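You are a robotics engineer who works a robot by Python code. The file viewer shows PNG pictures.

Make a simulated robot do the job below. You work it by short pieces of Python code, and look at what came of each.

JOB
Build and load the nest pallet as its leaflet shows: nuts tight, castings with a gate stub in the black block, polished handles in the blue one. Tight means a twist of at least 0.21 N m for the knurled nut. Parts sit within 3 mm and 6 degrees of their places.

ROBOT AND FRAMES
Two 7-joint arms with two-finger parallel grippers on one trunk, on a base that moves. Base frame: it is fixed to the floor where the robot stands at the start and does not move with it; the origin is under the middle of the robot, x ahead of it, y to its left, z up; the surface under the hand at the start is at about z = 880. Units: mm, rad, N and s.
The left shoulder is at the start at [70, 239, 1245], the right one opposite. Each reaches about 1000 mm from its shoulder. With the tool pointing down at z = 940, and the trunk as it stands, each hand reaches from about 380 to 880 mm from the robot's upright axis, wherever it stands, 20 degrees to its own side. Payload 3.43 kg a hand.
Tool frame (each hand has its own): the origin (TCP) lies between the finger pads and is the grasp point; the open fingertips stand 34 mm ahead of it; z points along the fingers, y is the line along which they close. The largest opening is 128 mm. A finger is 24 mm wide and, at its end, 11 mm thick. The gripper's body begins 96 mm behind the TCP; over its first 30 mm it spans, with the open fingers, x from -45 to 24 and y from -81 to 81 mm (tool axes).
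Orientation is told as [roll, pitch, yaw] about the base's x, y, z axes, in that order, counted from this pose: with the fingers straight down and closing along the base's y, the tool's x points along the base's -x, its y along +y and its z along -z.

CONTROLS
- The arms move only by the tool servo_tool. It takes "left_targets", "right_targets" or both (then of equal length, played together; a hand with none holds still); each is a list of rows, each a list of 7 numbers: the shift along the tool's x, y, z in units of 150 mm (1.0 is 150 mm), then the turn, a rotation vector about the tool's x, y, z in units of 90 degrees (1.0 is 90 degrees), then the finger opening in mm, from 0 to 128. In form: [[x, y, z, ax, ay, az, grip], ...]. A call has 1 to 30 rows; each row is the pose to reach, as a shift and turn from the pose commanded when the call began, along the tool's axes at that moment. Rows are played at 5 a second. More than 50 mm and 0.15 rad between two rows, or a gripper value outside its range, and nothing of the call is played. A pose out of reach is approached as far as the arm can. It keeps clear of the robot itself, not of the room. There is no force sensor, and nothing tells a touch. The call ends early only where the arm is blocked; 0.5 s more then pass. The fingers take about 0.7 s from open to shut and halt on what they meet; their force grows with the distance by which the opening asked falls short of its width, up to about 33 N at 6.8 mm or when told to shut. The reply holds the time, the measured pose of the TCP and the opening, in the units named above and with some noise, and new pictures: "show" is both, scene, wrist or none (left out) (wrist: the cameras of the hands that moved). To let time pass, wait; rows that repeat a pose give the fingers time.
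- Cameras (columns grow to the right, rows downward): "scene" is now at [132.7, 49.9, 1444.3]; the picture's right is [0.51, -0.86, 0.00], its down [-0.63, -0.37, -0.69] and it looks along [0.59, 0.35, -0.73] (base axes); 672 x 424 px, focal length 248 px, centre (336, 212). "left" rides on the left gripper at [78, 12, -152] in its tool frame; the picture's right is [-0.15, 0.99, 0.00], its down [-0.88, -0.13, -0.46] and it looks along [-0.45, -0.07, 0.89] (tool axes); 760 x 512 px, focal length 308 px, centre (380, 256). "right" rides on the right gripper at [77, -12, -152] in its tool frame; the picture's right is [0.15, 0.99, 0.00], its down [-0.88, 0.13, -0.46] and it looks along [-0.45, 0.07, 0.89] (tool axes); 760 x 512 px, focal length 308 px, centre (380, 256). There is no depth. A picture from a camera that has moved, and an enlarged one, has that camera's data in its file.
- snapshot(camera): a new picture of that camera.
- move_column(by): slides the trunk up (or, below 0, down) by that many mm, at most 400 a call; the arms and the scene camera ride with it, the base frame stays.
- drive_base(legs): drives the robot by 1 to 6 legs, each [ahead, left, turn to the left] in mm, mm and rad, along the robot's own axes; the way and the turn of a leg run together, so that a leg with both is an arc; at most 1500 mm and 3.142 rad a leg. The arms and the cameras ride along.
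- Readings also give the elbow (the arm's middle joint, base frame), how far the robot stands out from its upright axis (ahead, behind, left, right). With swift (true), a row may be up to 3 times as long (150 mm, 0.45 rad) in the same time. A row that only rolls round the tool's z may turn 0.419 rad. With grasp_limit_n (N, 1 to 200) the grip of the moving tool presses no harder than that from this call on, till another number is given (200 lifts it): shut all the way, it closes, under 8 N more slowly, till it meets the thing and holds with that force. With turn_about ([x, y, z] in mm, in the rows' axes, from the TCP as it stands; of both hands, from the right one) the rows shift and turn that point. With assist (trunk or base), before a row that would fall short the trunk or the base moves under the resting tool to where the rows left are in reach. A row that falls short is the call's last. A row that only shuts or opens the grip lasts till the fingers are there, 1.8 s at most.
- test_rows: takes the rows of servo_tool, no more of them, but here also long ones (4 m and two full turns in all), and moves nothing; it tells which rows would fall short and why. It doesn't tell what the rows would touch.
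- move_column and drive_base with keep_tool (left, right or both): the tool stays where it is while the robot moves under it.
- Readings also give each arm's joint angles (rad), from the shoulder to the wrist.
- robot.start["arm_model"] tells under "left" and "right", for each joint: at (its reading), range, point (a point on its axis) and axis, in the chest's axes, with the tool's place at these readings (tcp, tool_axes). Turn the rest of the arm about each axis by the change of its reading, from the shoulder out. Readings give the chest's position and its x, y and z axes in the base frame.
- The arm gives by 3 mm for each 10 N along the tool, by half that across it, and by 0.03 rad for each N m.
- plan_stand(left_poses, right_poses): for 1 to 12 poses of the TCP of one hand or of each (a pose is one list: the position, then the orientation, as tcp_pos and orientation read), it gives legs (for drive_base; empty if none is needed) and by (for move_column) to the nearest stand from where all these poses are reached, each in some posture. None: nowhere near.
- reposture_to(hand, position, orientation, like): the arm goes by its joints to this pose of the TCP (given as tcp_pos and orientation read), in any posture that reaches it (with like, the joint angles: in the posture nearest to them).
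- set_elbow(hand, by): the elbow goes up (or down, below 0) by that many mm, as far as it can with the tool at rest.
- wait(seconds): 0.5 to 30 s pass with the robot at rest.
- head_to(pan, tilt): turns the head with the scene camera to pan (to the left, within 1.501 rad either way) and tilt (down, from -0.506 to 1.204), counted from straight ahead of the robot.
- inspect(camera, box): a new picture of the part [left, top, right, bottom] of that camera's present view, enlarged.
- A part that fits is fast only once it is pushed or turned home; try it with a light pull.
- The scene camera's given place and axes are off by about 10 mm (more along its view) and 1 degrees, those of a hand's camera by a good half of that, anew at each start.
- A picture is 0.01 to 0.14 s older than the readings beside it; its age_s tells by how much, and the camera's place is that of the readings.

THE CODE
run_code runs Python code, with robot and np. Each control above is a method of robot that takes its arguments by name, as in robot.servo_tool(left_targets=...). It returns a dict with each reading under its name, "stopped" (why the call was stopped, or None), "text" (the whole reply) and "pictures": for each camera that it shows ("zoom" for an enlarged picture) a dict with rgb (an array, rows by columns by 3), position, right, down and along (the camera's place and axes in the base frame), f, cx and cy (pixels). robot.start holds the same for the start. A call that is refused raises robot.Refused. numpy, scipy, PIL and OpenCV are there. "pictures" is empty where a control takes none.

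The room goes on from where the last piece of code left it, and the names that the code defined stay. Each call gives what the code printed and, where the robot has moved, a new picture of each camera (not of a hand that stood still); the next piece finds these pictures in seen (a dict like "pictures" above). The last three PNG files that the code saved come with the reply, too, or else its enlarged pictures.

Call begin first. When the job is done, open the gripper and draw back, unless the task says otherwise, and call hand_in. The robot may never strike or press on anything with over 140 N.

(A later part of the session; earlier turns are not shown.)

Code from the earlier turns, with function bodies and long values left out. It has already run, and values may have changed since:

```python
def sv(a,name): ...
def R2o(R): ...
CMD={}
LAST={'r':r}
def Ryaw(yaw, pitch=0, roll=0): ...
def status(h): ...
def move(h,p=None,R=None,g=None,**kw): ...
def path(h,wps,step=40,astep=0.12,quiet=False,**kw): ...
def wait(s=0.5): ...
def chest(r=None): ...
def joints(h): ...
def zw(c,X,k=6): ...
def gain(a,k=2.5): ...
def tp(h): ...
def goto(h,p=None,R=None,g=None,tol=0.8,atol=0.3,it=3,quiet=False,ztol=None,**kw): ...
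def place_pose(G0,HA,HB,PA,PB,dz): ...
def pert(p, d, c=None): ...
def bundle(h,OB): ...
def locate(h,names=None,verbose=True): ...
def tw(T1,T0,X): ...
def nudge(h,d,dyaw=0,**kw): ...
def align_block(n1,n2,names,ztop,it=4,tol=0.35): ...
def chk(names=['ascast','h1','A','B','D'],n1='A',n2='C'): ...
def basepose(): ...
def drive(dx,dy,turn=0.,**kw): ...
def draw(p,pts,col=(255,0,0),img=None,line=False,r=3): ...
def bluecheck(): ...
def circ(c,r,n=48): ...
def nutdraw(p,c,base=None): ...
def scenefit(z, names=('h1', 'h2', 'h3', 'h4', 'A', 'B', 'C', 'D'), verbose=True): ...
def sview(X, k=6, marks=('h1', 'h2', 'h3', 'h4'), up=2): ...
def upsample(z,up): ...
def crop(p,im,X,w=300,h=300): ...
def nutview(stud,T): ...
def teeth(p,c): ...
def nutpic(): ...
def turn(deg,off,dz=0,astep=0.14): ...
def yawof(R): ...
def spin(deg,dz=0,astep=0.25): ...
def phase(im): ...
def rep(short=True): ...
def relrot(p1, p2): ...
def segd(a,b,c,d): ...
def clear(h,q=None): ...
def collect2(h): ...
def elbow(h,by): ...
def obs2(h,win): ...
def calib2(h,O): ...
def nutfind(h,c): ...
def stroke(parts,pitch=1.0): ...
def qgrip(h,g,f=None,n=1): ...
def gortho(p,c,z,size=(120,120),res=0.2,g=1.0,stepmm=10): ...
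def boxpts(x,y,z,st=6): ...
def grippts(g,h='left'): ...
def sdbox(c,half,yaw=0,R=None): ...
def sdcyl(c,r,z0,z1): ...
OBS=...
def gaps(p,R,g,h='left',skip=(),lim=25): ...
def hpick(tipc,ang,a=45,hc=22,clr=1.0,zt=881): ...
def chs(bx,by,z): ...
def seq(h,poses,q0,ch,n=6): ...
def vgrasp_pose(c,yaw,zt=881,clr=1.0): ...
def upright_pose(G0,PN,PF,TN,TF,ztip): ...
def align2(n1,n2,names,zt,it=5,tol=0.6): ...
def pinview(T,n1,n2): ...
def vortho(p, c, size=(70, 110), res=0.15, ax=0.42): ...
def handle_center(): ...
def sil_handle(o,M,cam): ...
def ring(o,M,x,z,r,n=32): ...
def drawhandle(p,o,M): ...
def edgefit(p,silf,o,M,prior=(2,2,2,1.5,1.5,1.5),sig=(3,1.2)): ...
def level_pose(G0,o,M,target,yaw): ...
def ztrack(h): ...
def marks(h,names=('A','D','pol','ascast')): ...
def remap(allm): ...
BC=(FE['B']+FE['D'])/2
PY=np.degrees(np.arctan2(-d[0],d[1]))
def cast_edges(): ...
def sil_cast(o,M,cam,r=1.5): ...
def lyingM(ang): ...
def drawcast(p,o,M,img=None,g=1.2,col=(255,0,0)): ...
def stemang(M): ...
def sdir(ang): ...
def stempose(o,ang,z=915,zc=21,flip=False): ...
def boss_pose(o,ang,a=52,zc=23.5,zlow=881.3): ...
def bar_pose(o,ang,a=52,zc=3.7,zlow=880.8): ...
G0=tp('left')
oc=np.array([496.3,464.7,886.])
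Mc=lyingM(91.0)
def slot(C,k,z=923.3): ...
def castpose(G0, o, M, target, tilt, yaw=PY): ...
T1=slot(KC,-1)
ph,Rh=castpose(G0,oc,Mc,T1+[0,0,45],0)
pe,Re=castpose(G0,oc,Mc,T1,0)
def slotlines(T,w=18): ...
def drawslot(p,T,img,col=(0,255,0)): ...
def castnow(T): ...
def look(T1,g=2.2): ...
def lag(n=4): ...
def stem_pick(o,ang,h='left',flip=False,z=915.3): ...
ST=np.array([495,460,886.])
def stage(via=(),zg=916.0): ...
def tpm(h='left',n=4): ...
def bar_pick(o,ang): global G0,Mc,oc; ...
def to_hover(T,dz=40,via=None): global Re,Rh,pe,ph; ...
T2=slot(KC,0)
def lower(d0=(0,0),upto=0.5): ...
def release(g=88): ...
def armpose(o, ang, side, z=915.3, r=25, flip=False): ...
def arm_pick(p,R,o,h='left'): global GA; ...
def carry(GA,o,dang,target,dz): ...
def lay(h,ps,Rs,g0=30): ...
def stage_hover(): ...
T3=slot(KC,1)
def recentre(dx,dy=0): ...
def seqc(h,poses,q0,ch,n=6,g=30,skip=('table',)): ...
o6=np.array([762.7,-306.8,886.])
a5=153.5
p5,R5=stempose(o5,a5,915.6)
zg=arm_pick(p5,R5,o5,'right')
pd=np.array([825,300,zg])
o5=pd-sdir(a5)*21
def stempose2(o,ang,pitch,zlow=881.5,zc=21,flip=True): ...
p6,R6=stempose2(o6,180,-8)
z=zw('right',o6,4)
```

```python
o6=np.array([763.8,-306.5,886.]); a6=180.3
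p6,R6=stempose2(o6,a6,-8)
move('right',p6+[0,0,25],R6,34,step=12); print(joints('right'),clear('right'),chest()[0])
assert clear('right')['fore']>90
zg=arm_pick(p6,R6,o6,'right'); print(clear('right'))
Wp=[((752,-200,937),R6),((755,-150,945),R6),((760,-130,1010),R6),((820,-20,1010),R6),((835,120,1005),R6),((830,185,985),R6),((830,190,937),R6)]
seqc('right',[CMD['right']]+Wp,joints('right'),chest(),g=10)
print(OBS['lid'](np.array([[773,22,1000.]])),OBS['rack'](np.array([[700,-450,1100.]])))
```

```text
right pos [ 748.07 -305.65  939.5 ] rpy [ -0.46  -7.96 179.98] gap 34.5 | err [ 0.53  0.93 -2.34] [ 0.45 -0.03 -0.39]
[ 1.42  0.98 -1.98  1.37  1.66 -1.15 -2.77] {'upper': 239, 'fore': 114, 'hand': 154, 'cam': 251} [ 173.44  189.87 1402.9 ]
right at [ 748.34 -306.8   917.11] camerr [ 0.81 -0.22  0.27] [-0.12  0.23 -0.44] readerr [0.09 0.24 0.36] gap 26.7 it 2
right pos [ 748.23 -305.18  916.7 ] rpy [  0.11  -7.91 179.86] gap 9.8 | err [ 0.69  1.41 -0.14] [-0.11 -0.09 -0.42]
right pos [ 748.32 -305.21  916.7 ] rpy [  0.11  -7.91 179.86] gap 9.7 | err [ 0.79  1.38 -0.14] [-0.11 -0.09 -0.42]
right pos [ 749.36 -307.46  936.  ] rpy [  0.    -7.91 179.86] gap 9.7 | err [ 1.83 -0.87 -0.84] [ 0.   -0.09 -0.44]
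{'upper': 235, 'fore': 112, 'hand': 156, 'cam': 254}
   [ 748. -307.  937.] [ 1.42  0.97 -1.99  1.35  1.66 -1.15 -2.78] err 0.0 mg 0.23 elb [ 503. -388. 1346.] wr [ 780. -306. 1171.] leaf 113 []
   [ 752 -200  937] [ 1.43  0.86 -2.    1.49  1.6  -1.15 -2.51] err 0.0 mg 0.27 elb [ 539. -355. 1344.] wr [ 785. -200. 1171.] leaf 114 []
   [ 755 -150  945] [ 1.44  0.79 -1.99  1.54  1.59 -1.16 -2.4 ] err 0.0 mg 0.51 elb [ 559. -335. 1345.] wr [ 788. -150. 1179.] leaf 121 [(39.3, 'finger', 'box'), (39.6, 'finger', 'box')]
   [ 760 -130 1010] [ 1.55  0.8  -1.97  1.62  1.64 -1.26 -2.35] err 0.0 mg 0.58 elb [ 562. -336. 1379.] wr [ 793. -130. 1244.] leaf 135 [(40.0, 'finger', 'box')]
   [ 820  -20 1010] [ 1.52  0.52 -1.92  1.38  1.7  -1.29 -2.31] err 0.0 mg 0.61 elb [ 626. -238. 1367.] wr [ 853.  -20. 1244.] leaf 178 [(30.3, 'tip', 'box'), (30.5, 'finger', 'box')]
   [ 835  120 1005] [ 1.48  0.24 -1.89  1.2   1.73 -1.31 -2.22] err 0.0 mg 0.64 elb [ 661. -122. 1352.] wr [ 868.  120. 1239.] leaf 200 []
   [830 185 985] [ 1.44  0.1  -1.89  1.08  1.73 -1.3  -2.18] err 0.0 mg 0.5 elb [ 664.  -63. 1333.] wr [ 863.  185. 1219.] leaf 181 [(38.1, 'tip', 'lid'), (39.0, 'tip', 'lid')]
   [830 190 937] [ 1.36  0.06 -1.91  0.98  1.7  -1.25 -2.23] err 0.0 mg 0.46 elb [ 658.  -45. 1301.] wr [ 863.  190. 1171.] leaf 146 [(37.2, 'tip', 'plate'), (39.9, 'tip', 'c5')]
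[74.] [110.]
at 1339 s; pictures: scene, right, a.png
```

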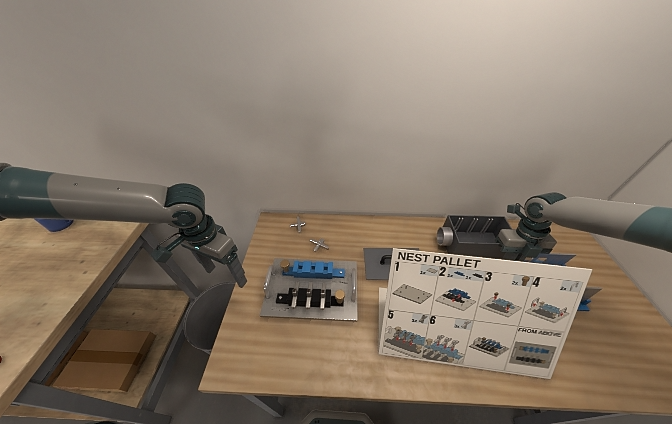

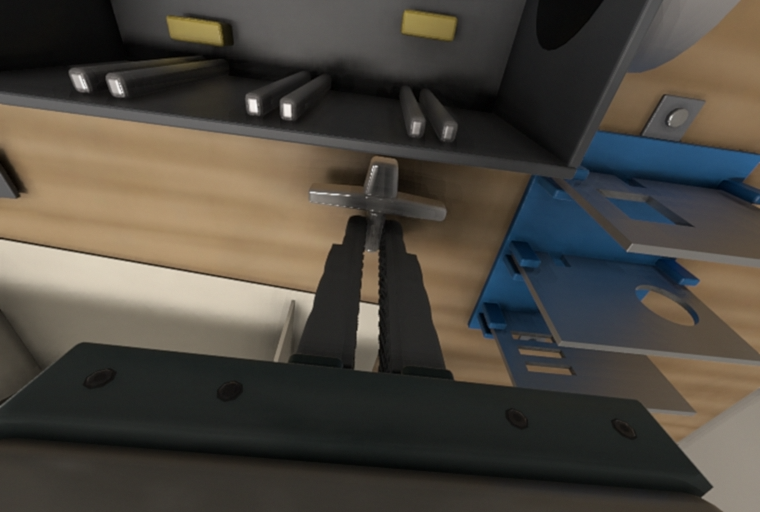

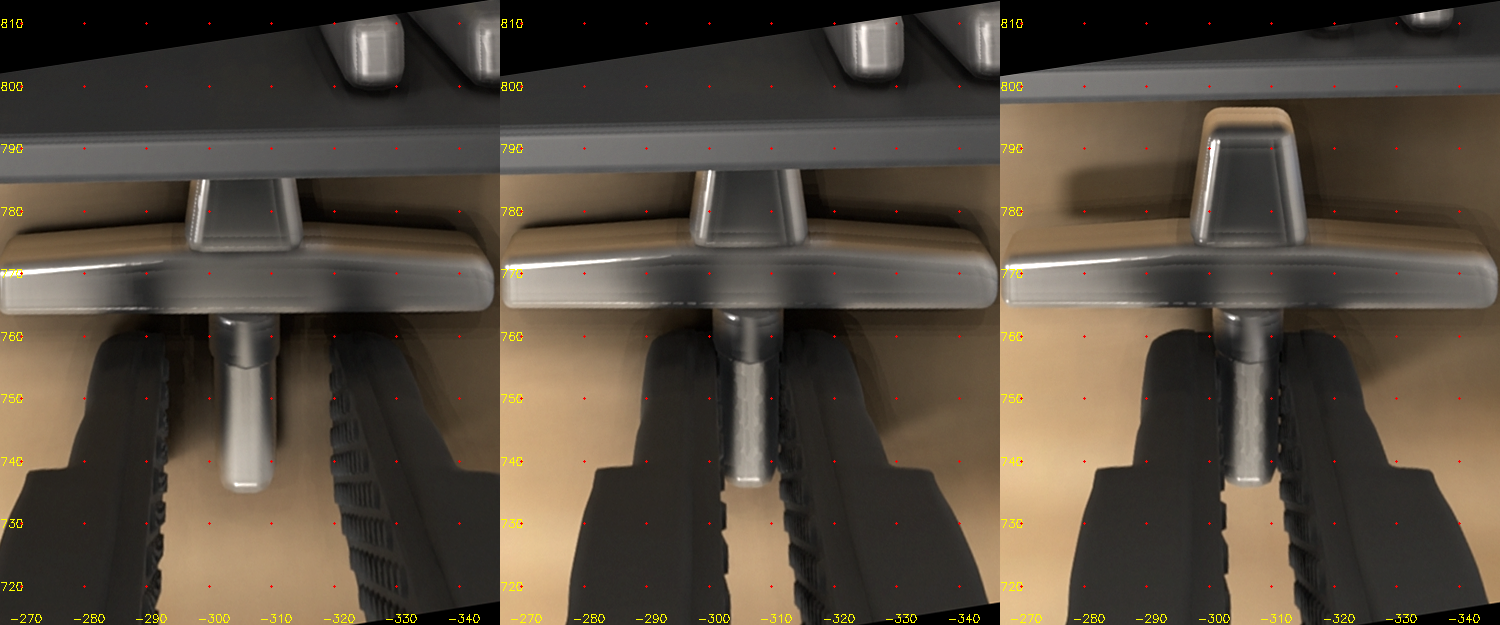

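```python
path('right',[((748,-200,938),None,None),((748,-130,945),None,None)],step=12); print(clear('right'))
path('right',[((752,-115,985),None,None),((790,-50,985),None,None),((825,100,985),None,None),((830,185,975),None,None),((830,190,937),None,None)],step=12); print(clear('right'))
pd=np.array([830,190,zg]); lay('right',pd,R6)
o6n=o6+(pd-p6); o6n[2]=886; print(o6n); OBS['c6']=sdbox(o6n,(31,40,6),0)
z=zw('right',o6n,4); sv(gortho(z,o6n[:2],892,(100,100),0.16,1.1),'b.png')
path('right',[((830,170,1100),None,50),((800,0,1250),Ryaw(135),50),((723,-200,1335),Ryaw(90),50)],step=30); print(joints('right'),clear('right'))
```

```text
right pos [ 749.87 -130.15  945.4 ] rpy [  0.11  -8.02 179.86] gap 9.7 | err [ 1.87 -0.15  0.4 ] [-0.11  0.02 -0.42]
{'upper': 207, 'fore': 126, 'hand': 138, 'cam': 234}
right pos [833.59 189.93 938.  ] rpy [  0.11  -8.02 179.86] gap 9.7 | err [ 3.59 -0.07  1.  ] [-0.11  0.02 -0.42]
{'upper': 163, 'fore': 152, 'hand': 226, 'cam': 314}
right at [831.33 189.24 922.73] camerr [ 1.33 -0.76  2.03] [ 0.19 -0.01 -0.  ] readerr [0.27 0.41 2.6 ] gap 9.7 it 1
[846.27 190.09 886.  ]
right pos [ 723.06 -201.74 1336.3 ] rpy [-0.   -0.06 90.18] gap 50.4 | err [ 0.06 -1.74  1.3 ] [0.06 0.   0.18]
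[ 2.17  1.04 -1.92  1.8   1.89 -1.67 -0.84] {'upper': 412, 'fore': 409, 'hand': 215, 'cam': 359}
at 1364 s; pictures: scene, right, b.png
```

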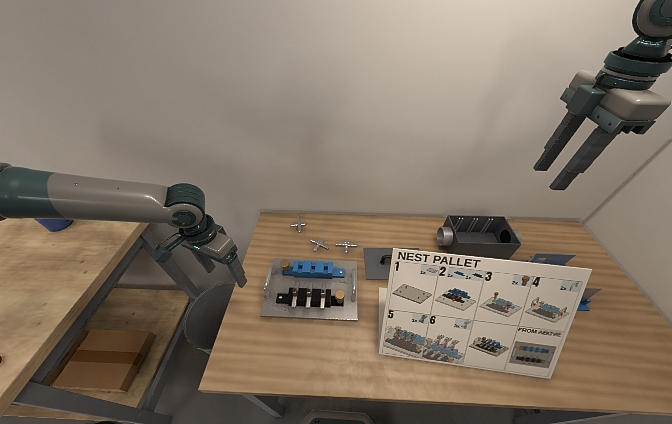

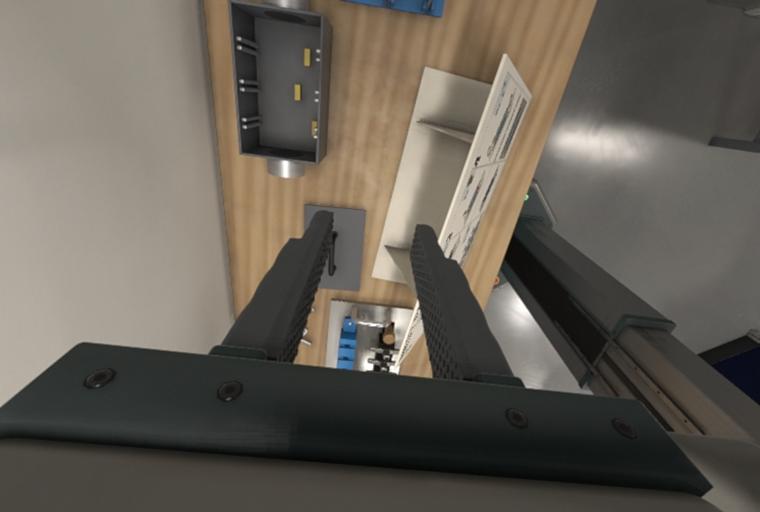

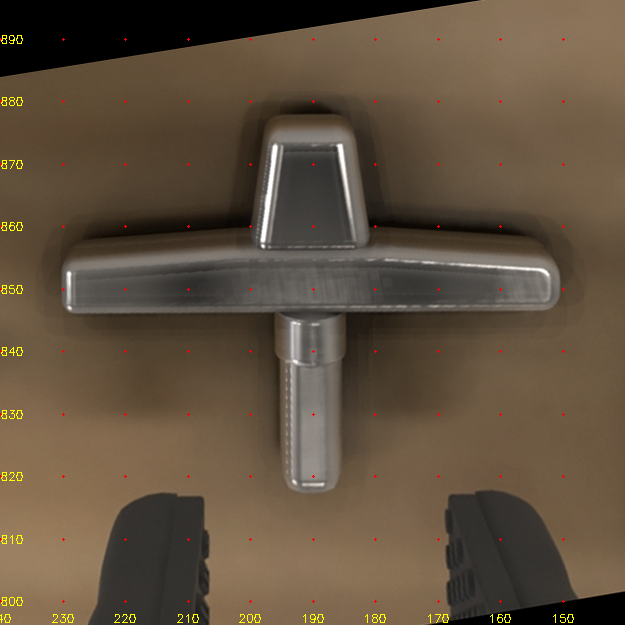

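```python
o6=np.array([846,190.4,886.]); o5=np.array([844,291,886.])
o2=np.array([937.3,384,886.]); a2=102.5
p2,R2=armpose(o2,a2,1); print(p2,np.degrees(R2o(R2)),gaps(p2,R2,30,skip=('c2',),lim=50))
CMD['left']=tpm('left',2)
path('left',[((800,440,1030),Ryaw(0),60),(p2+[-10,0,70],R2,60)],step=25)
goto('left',p2+[0,0,25],R2,60,step=12,it=2); print(joints('left'))
z=zw('left',o2+[-5,0,0],3.5)
sv(gortho(z,o2[:2],892,(100,100),0.125,1.2),'b.png')
```

```text
[913.95 373.81 915.3 ] [ 0.  0. 10.] [(1.3, 'tip', 'table'), (21.3, 'finger', 'table'), (24.8, 'wrist', 'wall'), (31.7, 'finger', 'c5'), (37.7, 'tip', 'c5'), (41.5, 'rail', 'wall')]
left pos [904.66 376.1  985.  ] rpy [ 0.23 -0.23 10.14] gap 60.6 | err [ 0.71  2.29 -0.3 ] [ 0.27 -0.19  0.14]
left at [914.53 372.27 941.  ] camerr [ 0.58 -1.53  0.7 ] [-0.17  0.33 -0.3 ] readerr [ 0.32 -0.82  0.9 ] gap 60.6 it 2
[ 1.41  0.31 -1.96  0.97  1.7  -1.12  0.82]
at 1373 s; pictures: scene, left, b.png
```

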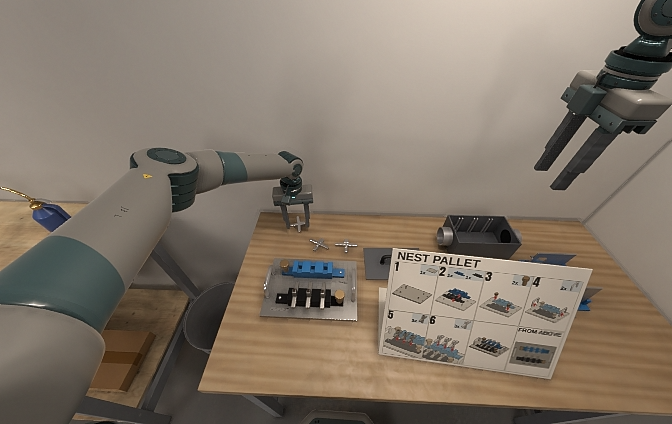

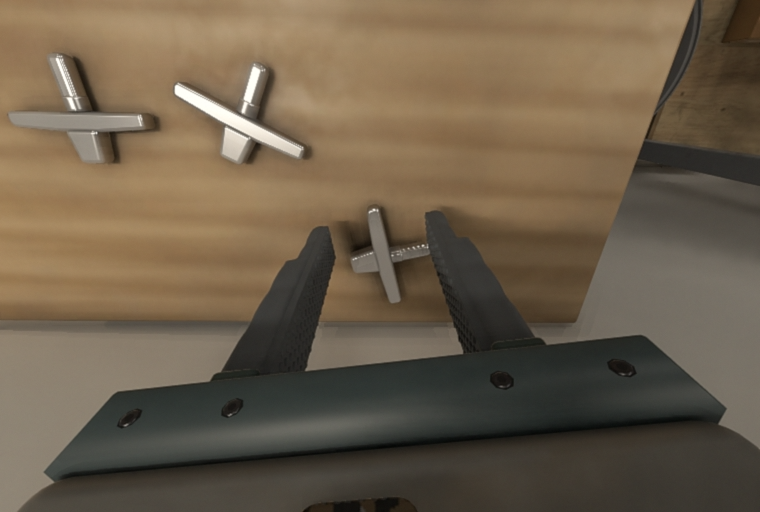

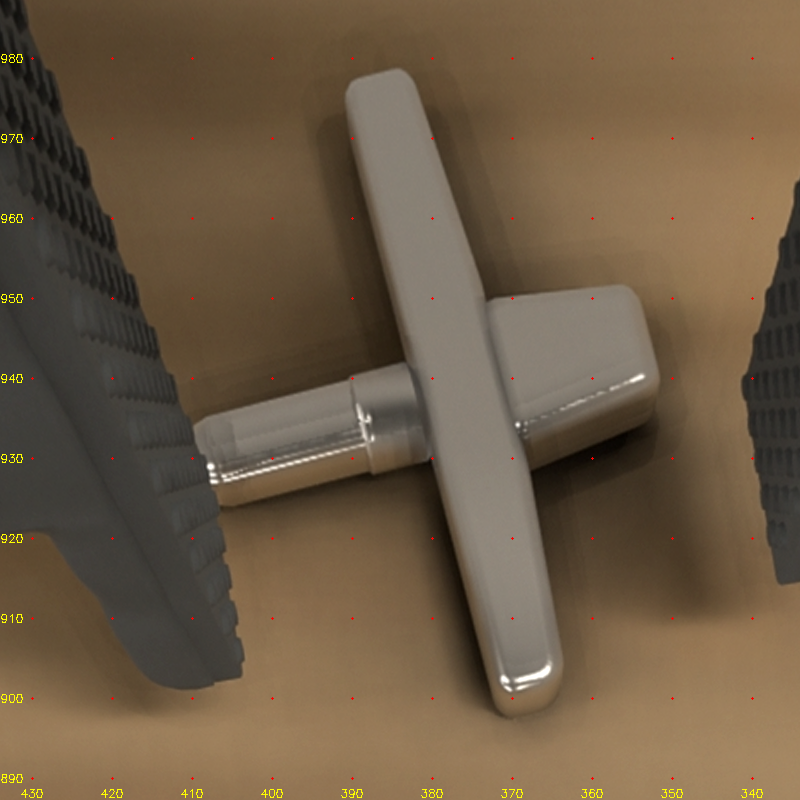

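```python
o2=np.array([938.5,381.7,886.]); a2=103.9
p2,R2=armpose(o2,a2,1); print(p2)
zg=arm_pick(p2,R2,o2); OBS.pop('c2',None)
```

```text
[915.41 370.94 915.3 ]
left at [916.08 372.81 913.99] camerr [ 0.67  1.87 -1.31] [ 0.05 -0.02 -0.01] readerr [ 0.12  0.78 -0.5 ] gap 26.1 it 2
left pos [915.06 370.93 915.2 ] rpy [ 0.29  0.11 11.34] gap 10.6 | err [-0.35 -0.01 -0.1 ] [ 0.26  0.17 -0.06]
left pos [913.13 371.15 915.4 ] rpy [ 0.17  0.   11.17] gap 10.1 | err [-2.28  0.22  0.1 ] [ 0.17  0.03 -0.23]
left pos [914.21 372.16 935.3 ] rpy [ 0.06  0.   11.12] gap 10.1 | err [-1.2   1.23  0.  ] [ 0.06  0.01 -0.28]
at 1386 s; pictures: scene, left, a.png
```

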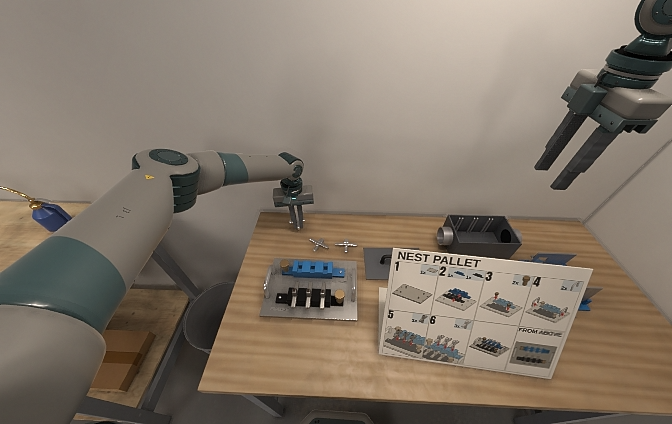

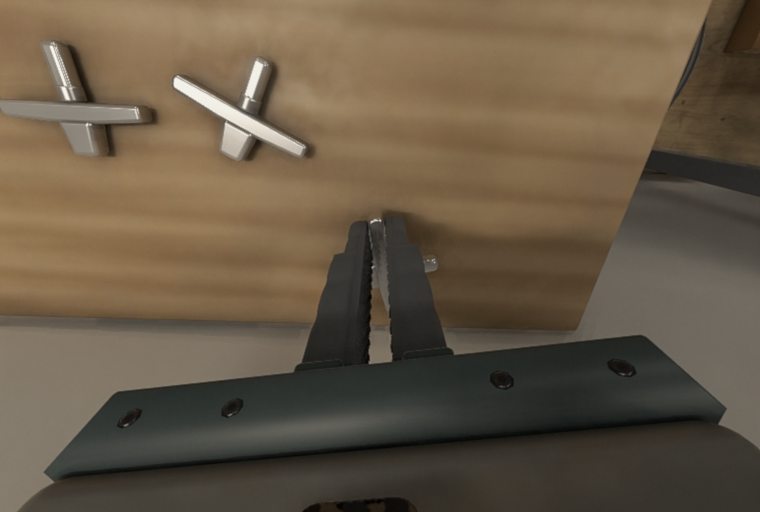

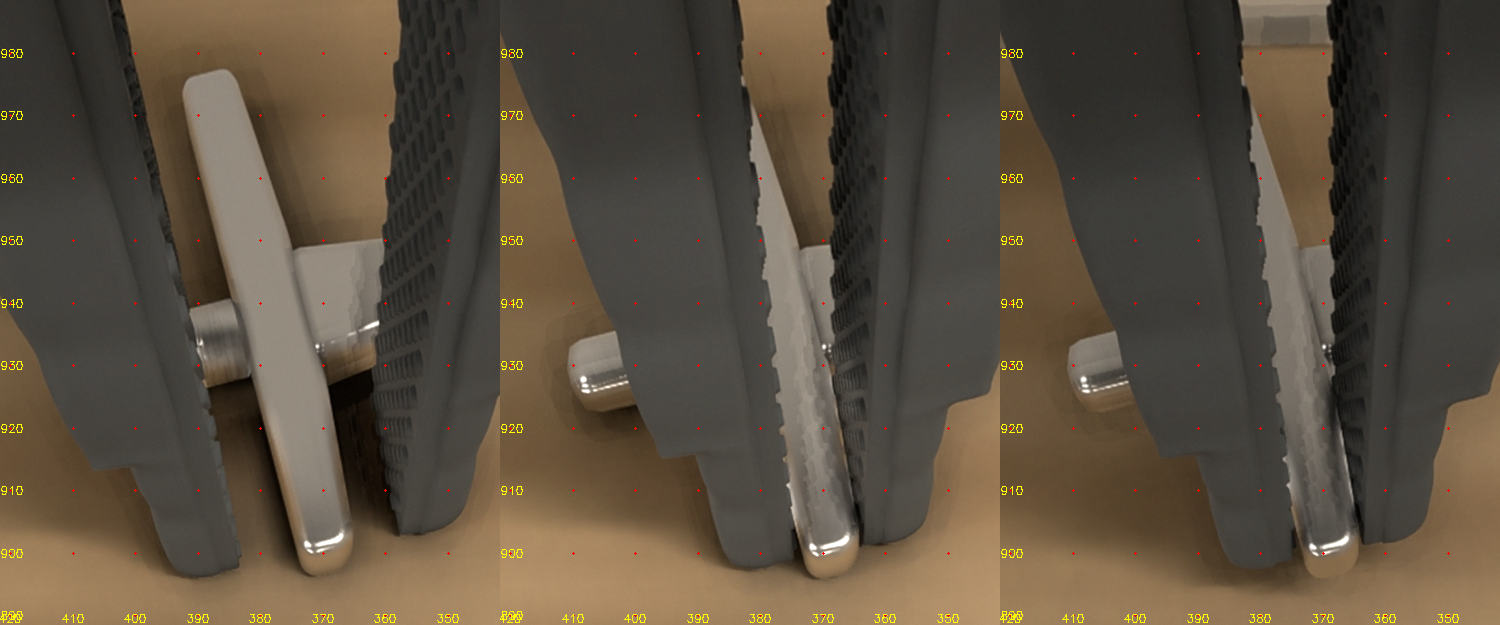

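```python
o2=np.array([937.5,382,886.])
def front_lane(GA,o,dang,first):
    W=first+[carry(GA,o,dang,(800,488),20),carry(GA,o,dang,(760,488),20)]
    for p,R in W: print(p,gaps(p,R,10,skip=('table',)))
    path('left',[(p,R,None) for p,R in W],step=12,astep=0.1); print(joints('left'))
    if basepose()[0][0]>120: drive(80-basepose()[0][0],0)
    pa_,Ra_=carry(GA,o,dang,(530,485),20); ps,Rs=carry(GA,o,dang,ST,0)
    path('left',[(pa_,Ra_,None),(ps+[0,0,15],Rs,None)],step=14); print(joints('left'))
    lay('left',ps,Rs)
    return stage_hover()
z=front_lane(GA,o2,-13.9,[carry(GA,o2,-13.9,(890,460),20)])
```

```text
[866.1  455.03 935.34] []
[776.1  483.03 935.34] []
[736.1  483.03 935.34] []
left pos [735.46 483.99 935.  ] rpy [ 0.06  0.   -2.75] gap 10.1 | err [-0.64  0.96 -0.34] [-0.15 -0.12 -0.12]
[ 1.51  0.77 -2.13  1.75  1.4  -0.99  1.  ]
base (array([ 81.41, 189.98]), np.float64(-0.05729577951308237)) L [647.58 483.43 936.89] R [ 632.71 -202.15 1336.42] out [625.0, 299.0, 603.0, 674.0]
left pos [471.34 456.71 928.3 ] rpy [ 0.23  0.11 -2.86] gap 10.1 | err [ 0.24  1.68 -2.04] [ 0.03 -0.01 -0.23]
[ 1.37  0.91 -2.13  2.26  0.98 -1.14  1.47]
left at [471.78 455.45 917.81] camerr [ 0.68  0.42 -1.53] [0.04 0.02 0.21] readerr [ 1.95  1.11 -0.84] gap 10.1 it 1
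elbow [ 424.47  759.02 1378.4 ] [ 1.58  0.93 -2.24  2.25  1.12 -1.07 -0.13] {'upper': 657, 'fore': 426, 'hand': 422, 'cam': 511}
left pos [494.45 430.94 955.1 ] rpy [ -0.11  52.25 -89.9 ] gap 96.0 | err [-0.55 -0.96 -1.09] [0.25 0.07 0.19]
[ 1.42  0.22 -2.31  1.96  1.37 -1.81  0.32] {'upper': 455, 'fore': 230, 'hand': 230, 'cam': 326}
left at [495.87 437.36 927.41] camerr [0.87 0.47 0.22] [-0.3   0.03  0.1 ] readerr [ 0.92 -0.96  0.81] gap 96.0 it 2
at 1417 s; pictures: scene, right, left, b.png
```

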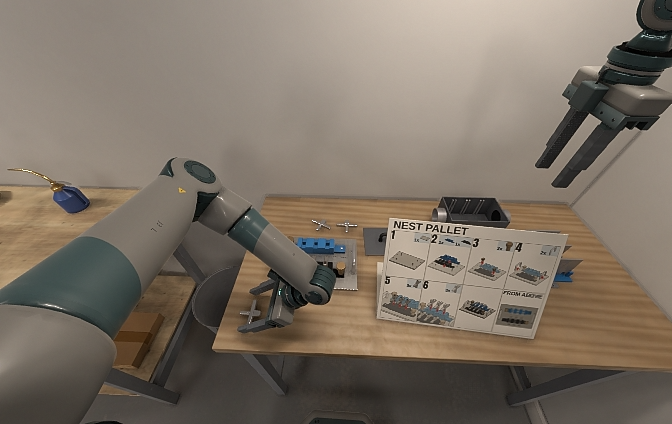

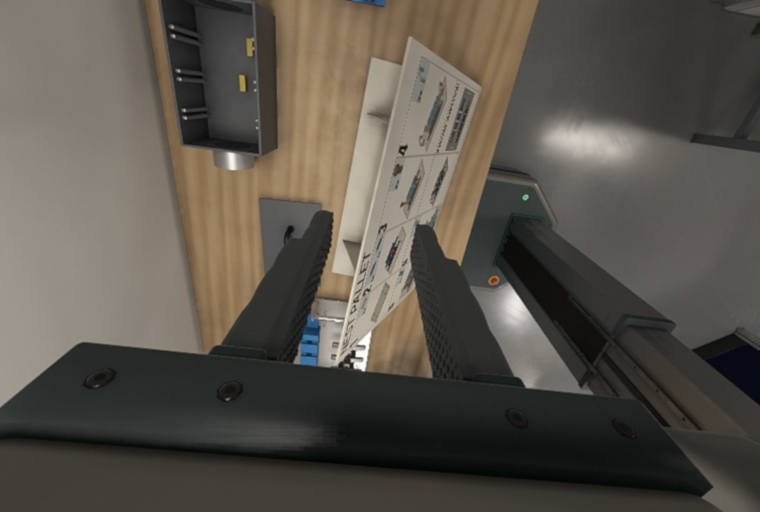

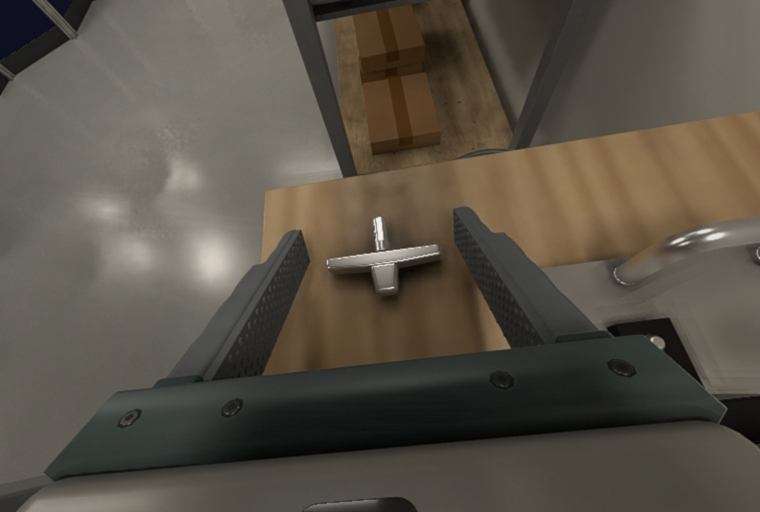

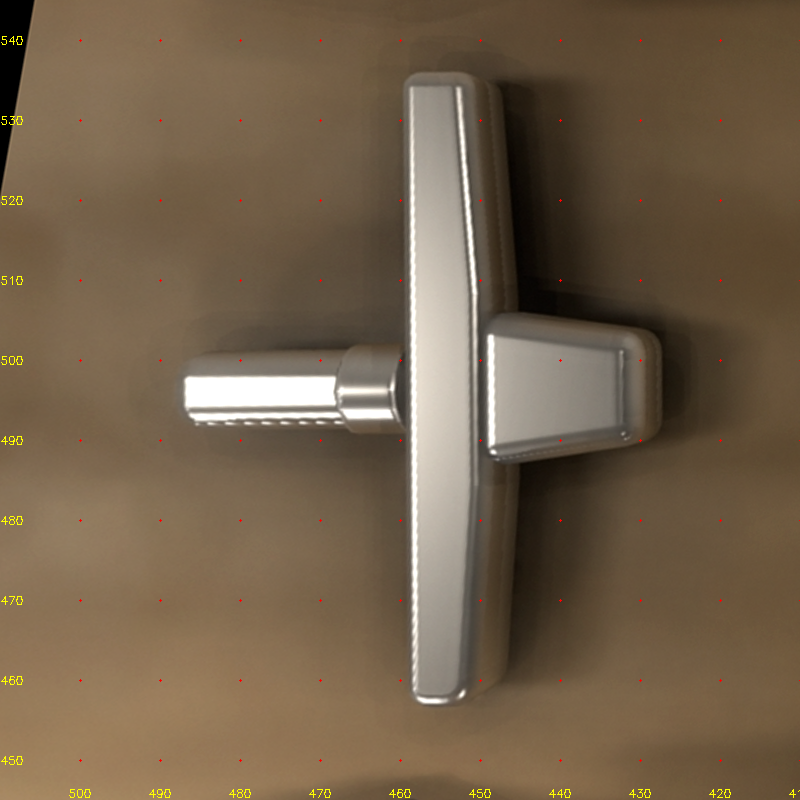

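```python
def to_hover(T,dz=40):
    global ph,Rh,pe,Re
    W=[castpose(G0,oc,Mc,(oc[0],oc[1]-(90-t)/90*125,905+(90-t)/90*35),t) for t in np.linspace(90,0,16)]
    ph,Rh=castpose(G0,oc,Mc,T+[0,0,dz],0); pe,Re=castpose(G0,oc,Mc,T,0); print(gaps(pe,Re,84,lim=8))
    path('left',[(p,R,None) for p,R in W],step=30,astep=0.12,quiet=True)
    g=LAST['r']['left_finger_gap']; assert 77<g<82, g
    wp=[(CMD['left'][0]+[0,0,68],None,None),(ph+[0,0,45],Rh,None)]
    path('left',wp,step=12,quiet=True)
    goto('left',ph,Rh,step=6,it=2); print(joints('left'))
bar_pick(np.array([496.4,459.6,886]),90.4)
T4=slot(BC,-1); to_hover(T4); z,zs=look(T4,1.2)
```

```text
left at [496.27 436.6  911.4 ] camerr [-0.29  0.1   0.21] [-0.04 -0.15  0.23] readerr [-0.14 -0.31 -1.59] gap 89.7 it 2
left pos [496.83 436.15 909.4 ] rpy [ -0.06  52.31 -89.32] gap 79.7 | err [ 0.27 -0.34 -1.79] [0.31 0.04 0.32]
left pos [496.86 436.25 909.5 ] rpy [  0.    51.97 -89.32] gap 79.7 | err [ 0.3  -0.25 -1.69] [-0.03 -0.    0.28]
in tool [-3.85  0.26 33.07] oc [496.08 459.6  886.  ] 90.77198009671072
left pos [495.69 435.9  922.6 ] rpy [ -0.17  51.74 -89.27] gap 79.7 | err [-0.87 -0.59 -3.59] [-0.26  0.1   0.47]
[(-5.4, 'finger', 'k2'), (-1.5, 'finger', 'k1'), (1.2, 'tip', 'k1')]
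left at [728.11 277.18 988.09] camerr [1.21 0.1  1.1 ] [0.   0.16 0.25] readerr [-0.18  0.29  0.91] gap 79.7 it 2
[ 1.35  0.61 -1.81  1.48  2.   -0.72 -0.99]
cast at [ 1.24  0.1  41.09] tip [ 1.16  0.1  11.6 ] rot [0.   0.16 0.88]
scene shift []
at 1440 s; pictures: scene, left, c.png, a.png, b.png
```

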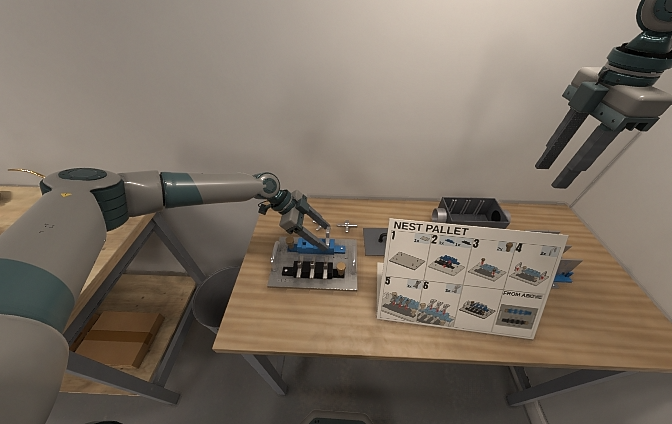

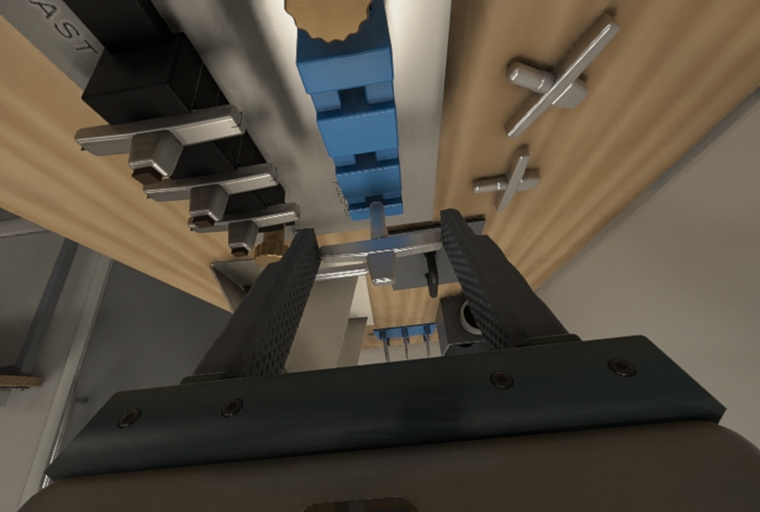

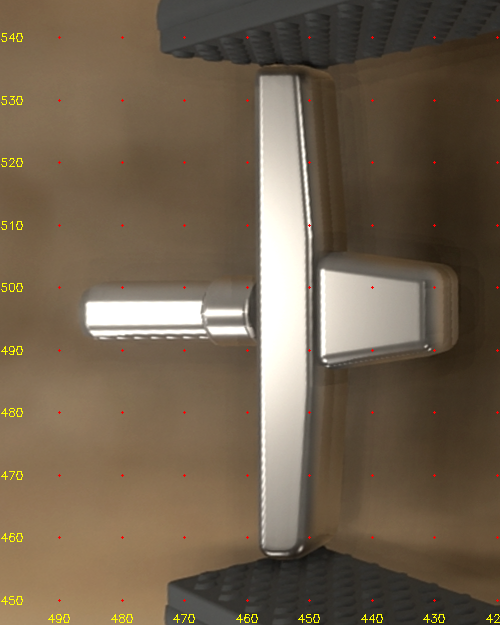

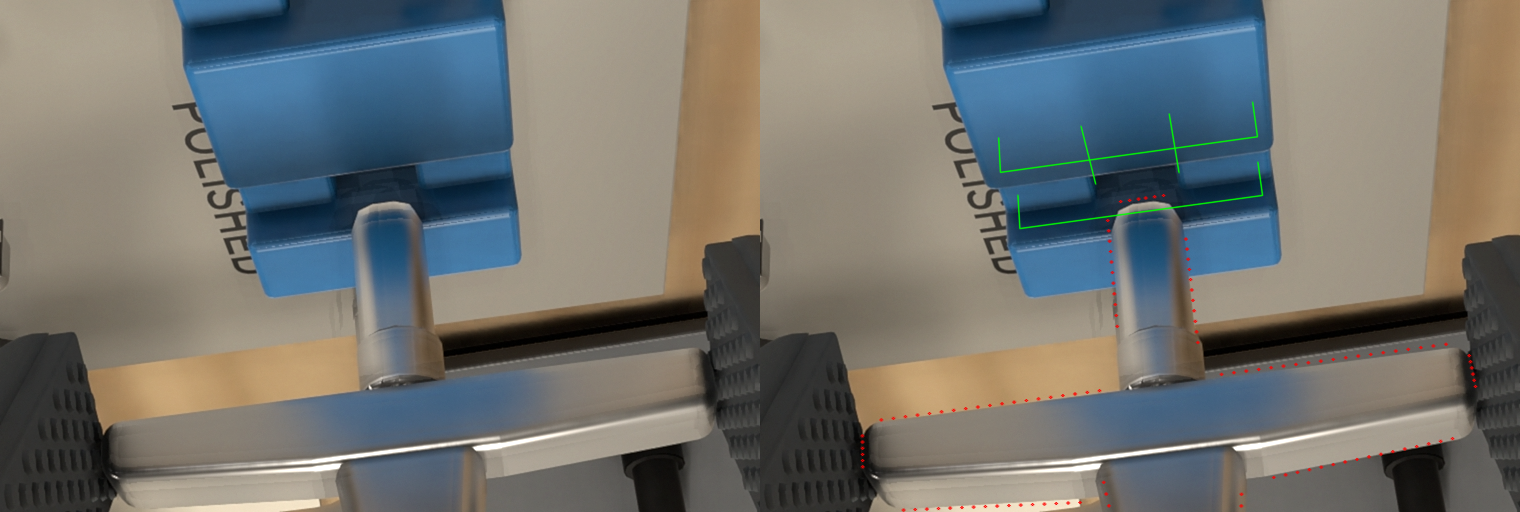

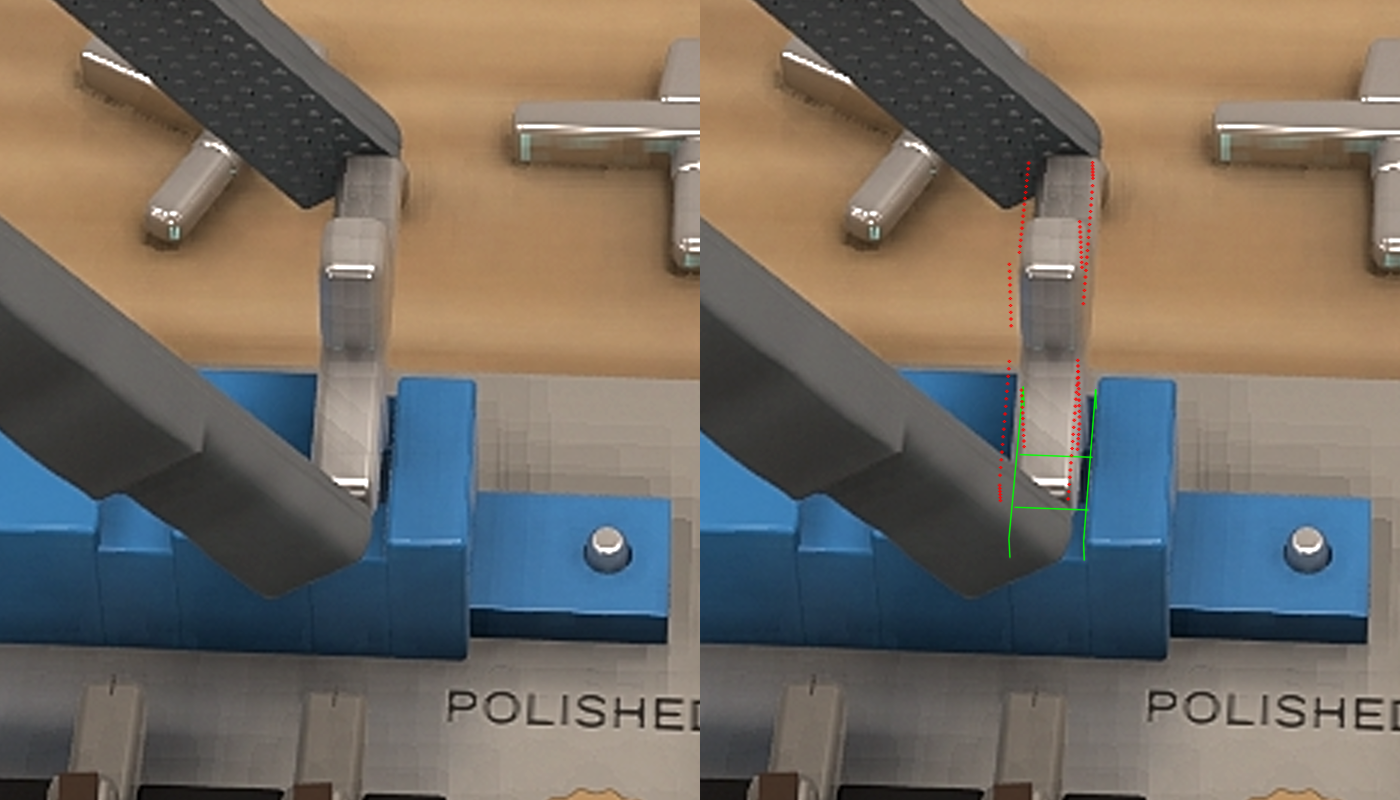

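```python
def castobs(T):
    a=sdbox(T+[0,0,6.3],(40,6,5.3),PY); b=sdbox(T+[0,0,18],(9,6,17),PY)
    return lambda P: np.minimum(a(P),b(P))
for n,T in (('k1',T1),('k2',T2),('k3',T3)): OBS[n]=castobs(T)
print(gaps(pe+[0,0,1],Re,84,lim=10))
lower((-0.9,1.2)); z,zs=look(T4,1.2)
```

```text
[(1.2, 'tip', 'k1'), (3.8, 'finger', 'k2'), (7.0, 'finger', 'k1'), (10.0, 'tip', 'k2')]
cmd z 32.0 lag cam [-1.27  0.48 -0.09] read [ 0.28  0.61 -0.19] gap 79.7
cmd z 24.0 lag cam [-0.8  -1.69 -1.58] read [-1.46 -0.18 -0.59] gap 79.7
cmd z 12.0 lag cam [-0.44 -1.24  0.73] read [-0.48 -0.08  0.21] gap 79.7
cmd z 9.0 lag cam [-0.19 -0.74  0.01] read [-0.51 -1.44  2.11] gap 79.7
cmd z 6.0 lag cam [0.23 0.19 1.49] read [-1.18 -1.22  1.21] gap 79.7
cmd z 3.0 lag cam [-0.85 -0.12 -0.15] read [-1.46 -1.76  0.31] gap 79.7
cmd z 0.0 lag cam [-0.62  0.52  3.15] read [0.5  0.01 2.81] gap 79.7
cast at [-1.71  1.6   3.26] tip [ -1.76   1.45 -26.24] rot [-0.28  0.11  0.28]
scene shift []
at 1450 s; pictures: scene, left, a.png, b.png
```

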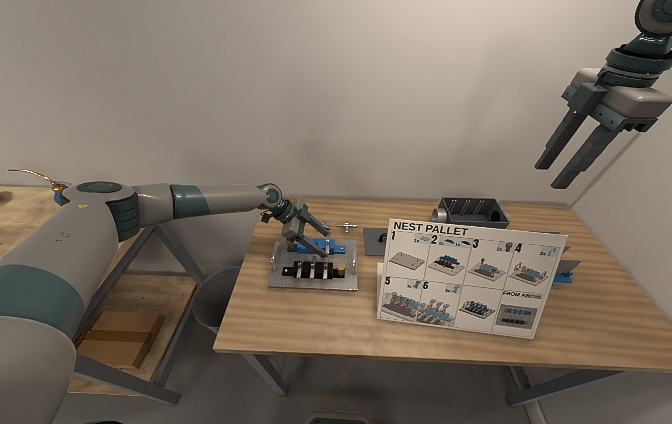

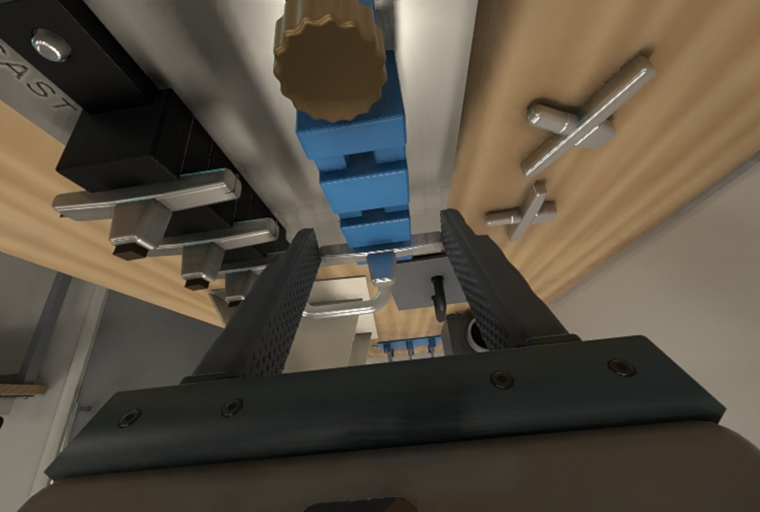

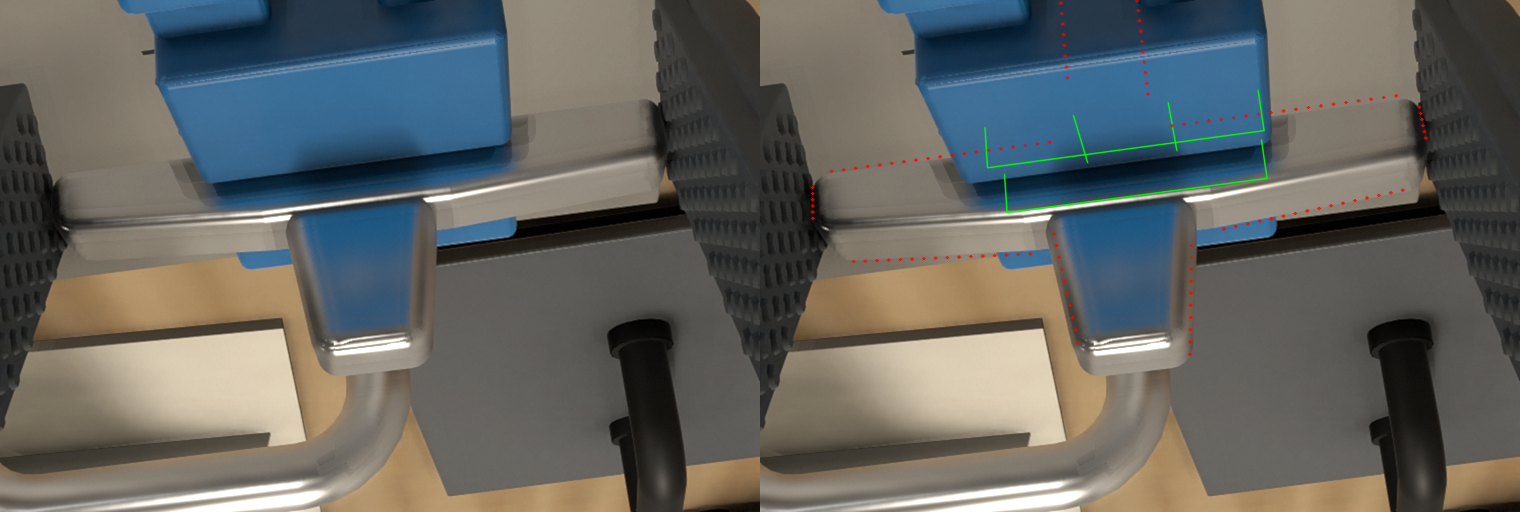

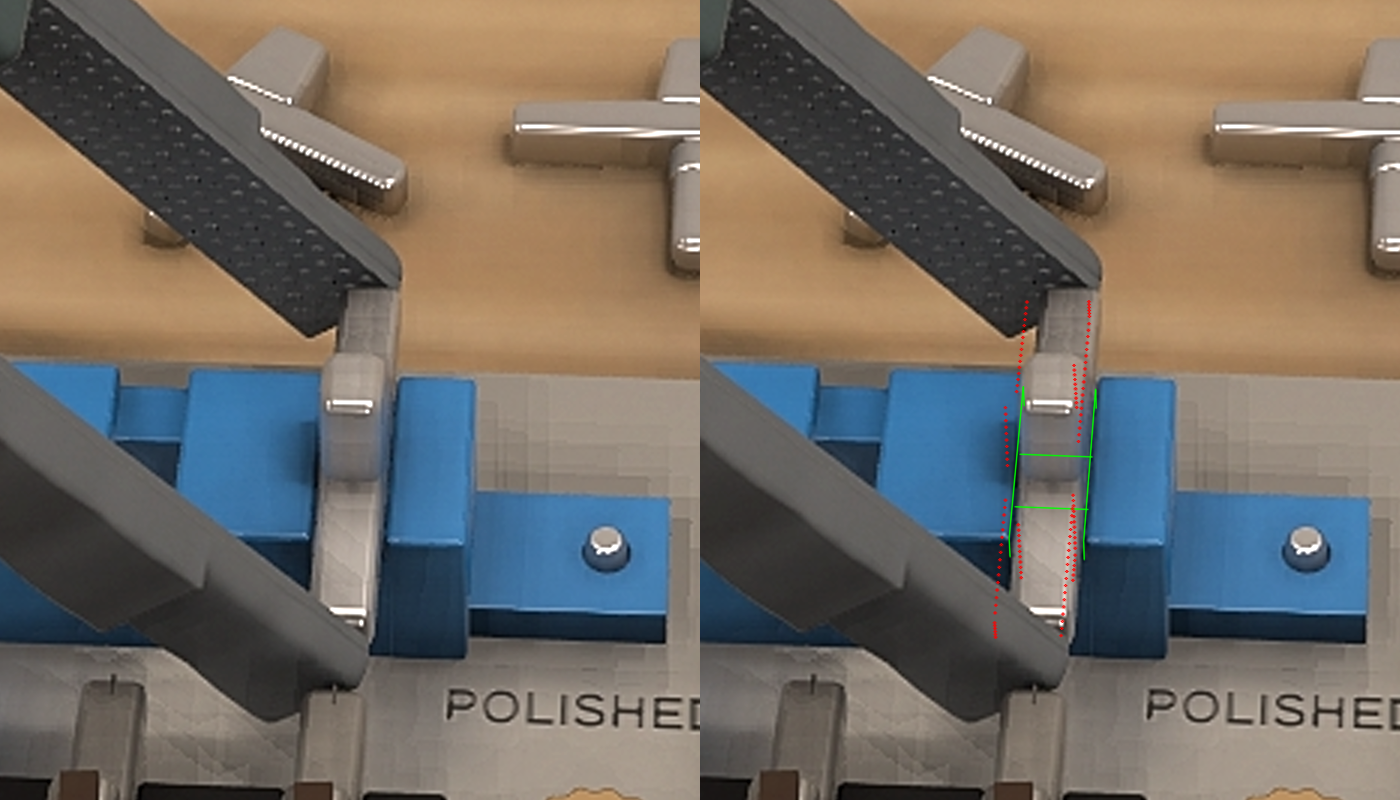

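```python
def release2(g=84):
    nudge('left',[0,0,2.5],step=1.5); wait(0.5)
    qgrip('left',g); wait(0.5); status('left')
    path('left',[(CMD['left'][0]+[0,0,26],None,None)],step=4,quiet=True)
    path('left',[(CMD['left'][0]+[0,15,60],None,None)],step=10)
release2(); OBS['b1']=castobs(T4)
p5,R5=stempose(o5,153.5,915.3); print(p5,gaps(p5,R5,30,skip=('c5',),lim=40))
seqc('left',[CMD['left'],(np.r_[p5[:2],1040],R5),(p5,R5),((830,420,935),Ryaw(-60)),((780,509,935),Ryaw(-90))],joints('left'),chest())
p6,R6=stempose(o6,180.3,915.3)
seqc('left',[CMD['left'],(np.r_[p6[:2],1040],R6),(p6,R6)],joints('left'),chest())
path('left',[((800,320,1045),R5,50)],step=25)
zs=sview(T2+[45,0,10],6,marks=(),up=2); sv(gain(zs['rgb'],1.4),'a.png')
```

```text
left pos [726.06 278.54 949.2 ] rpy [  0.11 -37.99 -89.44] gap 83.7 | err [ 0.06  0.26 -0.29] [ 0.01 -0.09  0.01]
left pos [ 725.79  292.55 1035.5 ] rpy [  0.11 -37.99 -89.44] gap 83.7 | err [-0.21 -0.73  0.01] [ 0.01 -0.09  0.01]
[825.21 300.37 915.3 ] [(1.3, 'tip', 'table'), (21.3, 'finger', 'table'), (21.9, 'finger', 'plate'), (25.8, 'tip', 'plate'), (34.0, 'finger', 'b1'), (34.4, 'finger', 'c6')]
   [ 726.  293. 1035.] [ 1.43  0.66 -1.82  1.53  2.04 -0.77 -0.99] err 0.0 mg 0.75 elb [ 502.  666. 1337.] wr [ 724.  439. 1221.] leaf 370 []
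   [ 825.  300. 1040.] [ 1.66  0.19 -2.18  1.05  1.98 -1.11  0.27] err 0.0 mg 0.38 elb [ 576.  483. 1414.] wr [ 825.  300. 1276.] leaf 306 []
   [825. 300. 915.] [ 1.44  0.12 -2.2   0.82  1.95 -1.01  0.17] err 0.0 mg 0.36 elb [ 572.  450. 1319.] wr [ 825.  300. 1151.] leaf 275 [(-5.3, 'tip', 'c5'), (9.3, 'finger', 'c5')]
   [830 420 935] [ 1.47  0.33 -2.16  0.92  1.9  -1.03 -0.53] err 0.0 mg 0.37 elb [ 560.  540. 1336.] wr [ 830.  420. 1171.] leaf 292 [(-5.4, 'tip', 'c5'), (-2.5, 'tip', 'c5')]
   [780 509 935] [ 1.51  0.56 -2.17  1.18  1.79 -0.97 -1.01] err 0.0 mg 0.39 elb [ 525.  632. 1356.] wr [ 780.  509. 1171.] leaf 389 [(14.7, 'tip', 'plate'), (15.6, 'tip', 'plate')]
   [ 726.  293. 1035.] [ 1.43  0.66 -1.82  1.53  2.04 -0.77 -0.99] err 0.0 mg 0.75 elb [ 502.  666. 1337.] wr [ 724.  439. 1221.] leaf 370 []
   [ 825.  190. 1040.] [ 1.62 -0.03 -2.19  0.85  2.06 -1.15  0.77] err 0.0 mg 0.37 elb [ 578.  386. 1399.] wr [ 825.  190. 1276.] leaf 238 []
   [825. 190. 915.] [ 1.37 -0.13 -2.22  0.54  2.03 -1.09  0.63] err 0.0 mg 0.27 elb [ 560.  344. 1294.] wr [ 825.  190. 1151.] leaf 190 [(-5.3, 'tip', 'c6'), (9.3, 'finger', 'c6')]
left pos [ 798.72  318.23 1045.9 ] rpy [ -0.11  -0.29 -26.81] gap 50.4 | err [-1.28 -1.77  0.9 ] [-0.23 -0.2  -0.31]
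scene shift []
at 1459 s; pictures: scene, left, a.png
```

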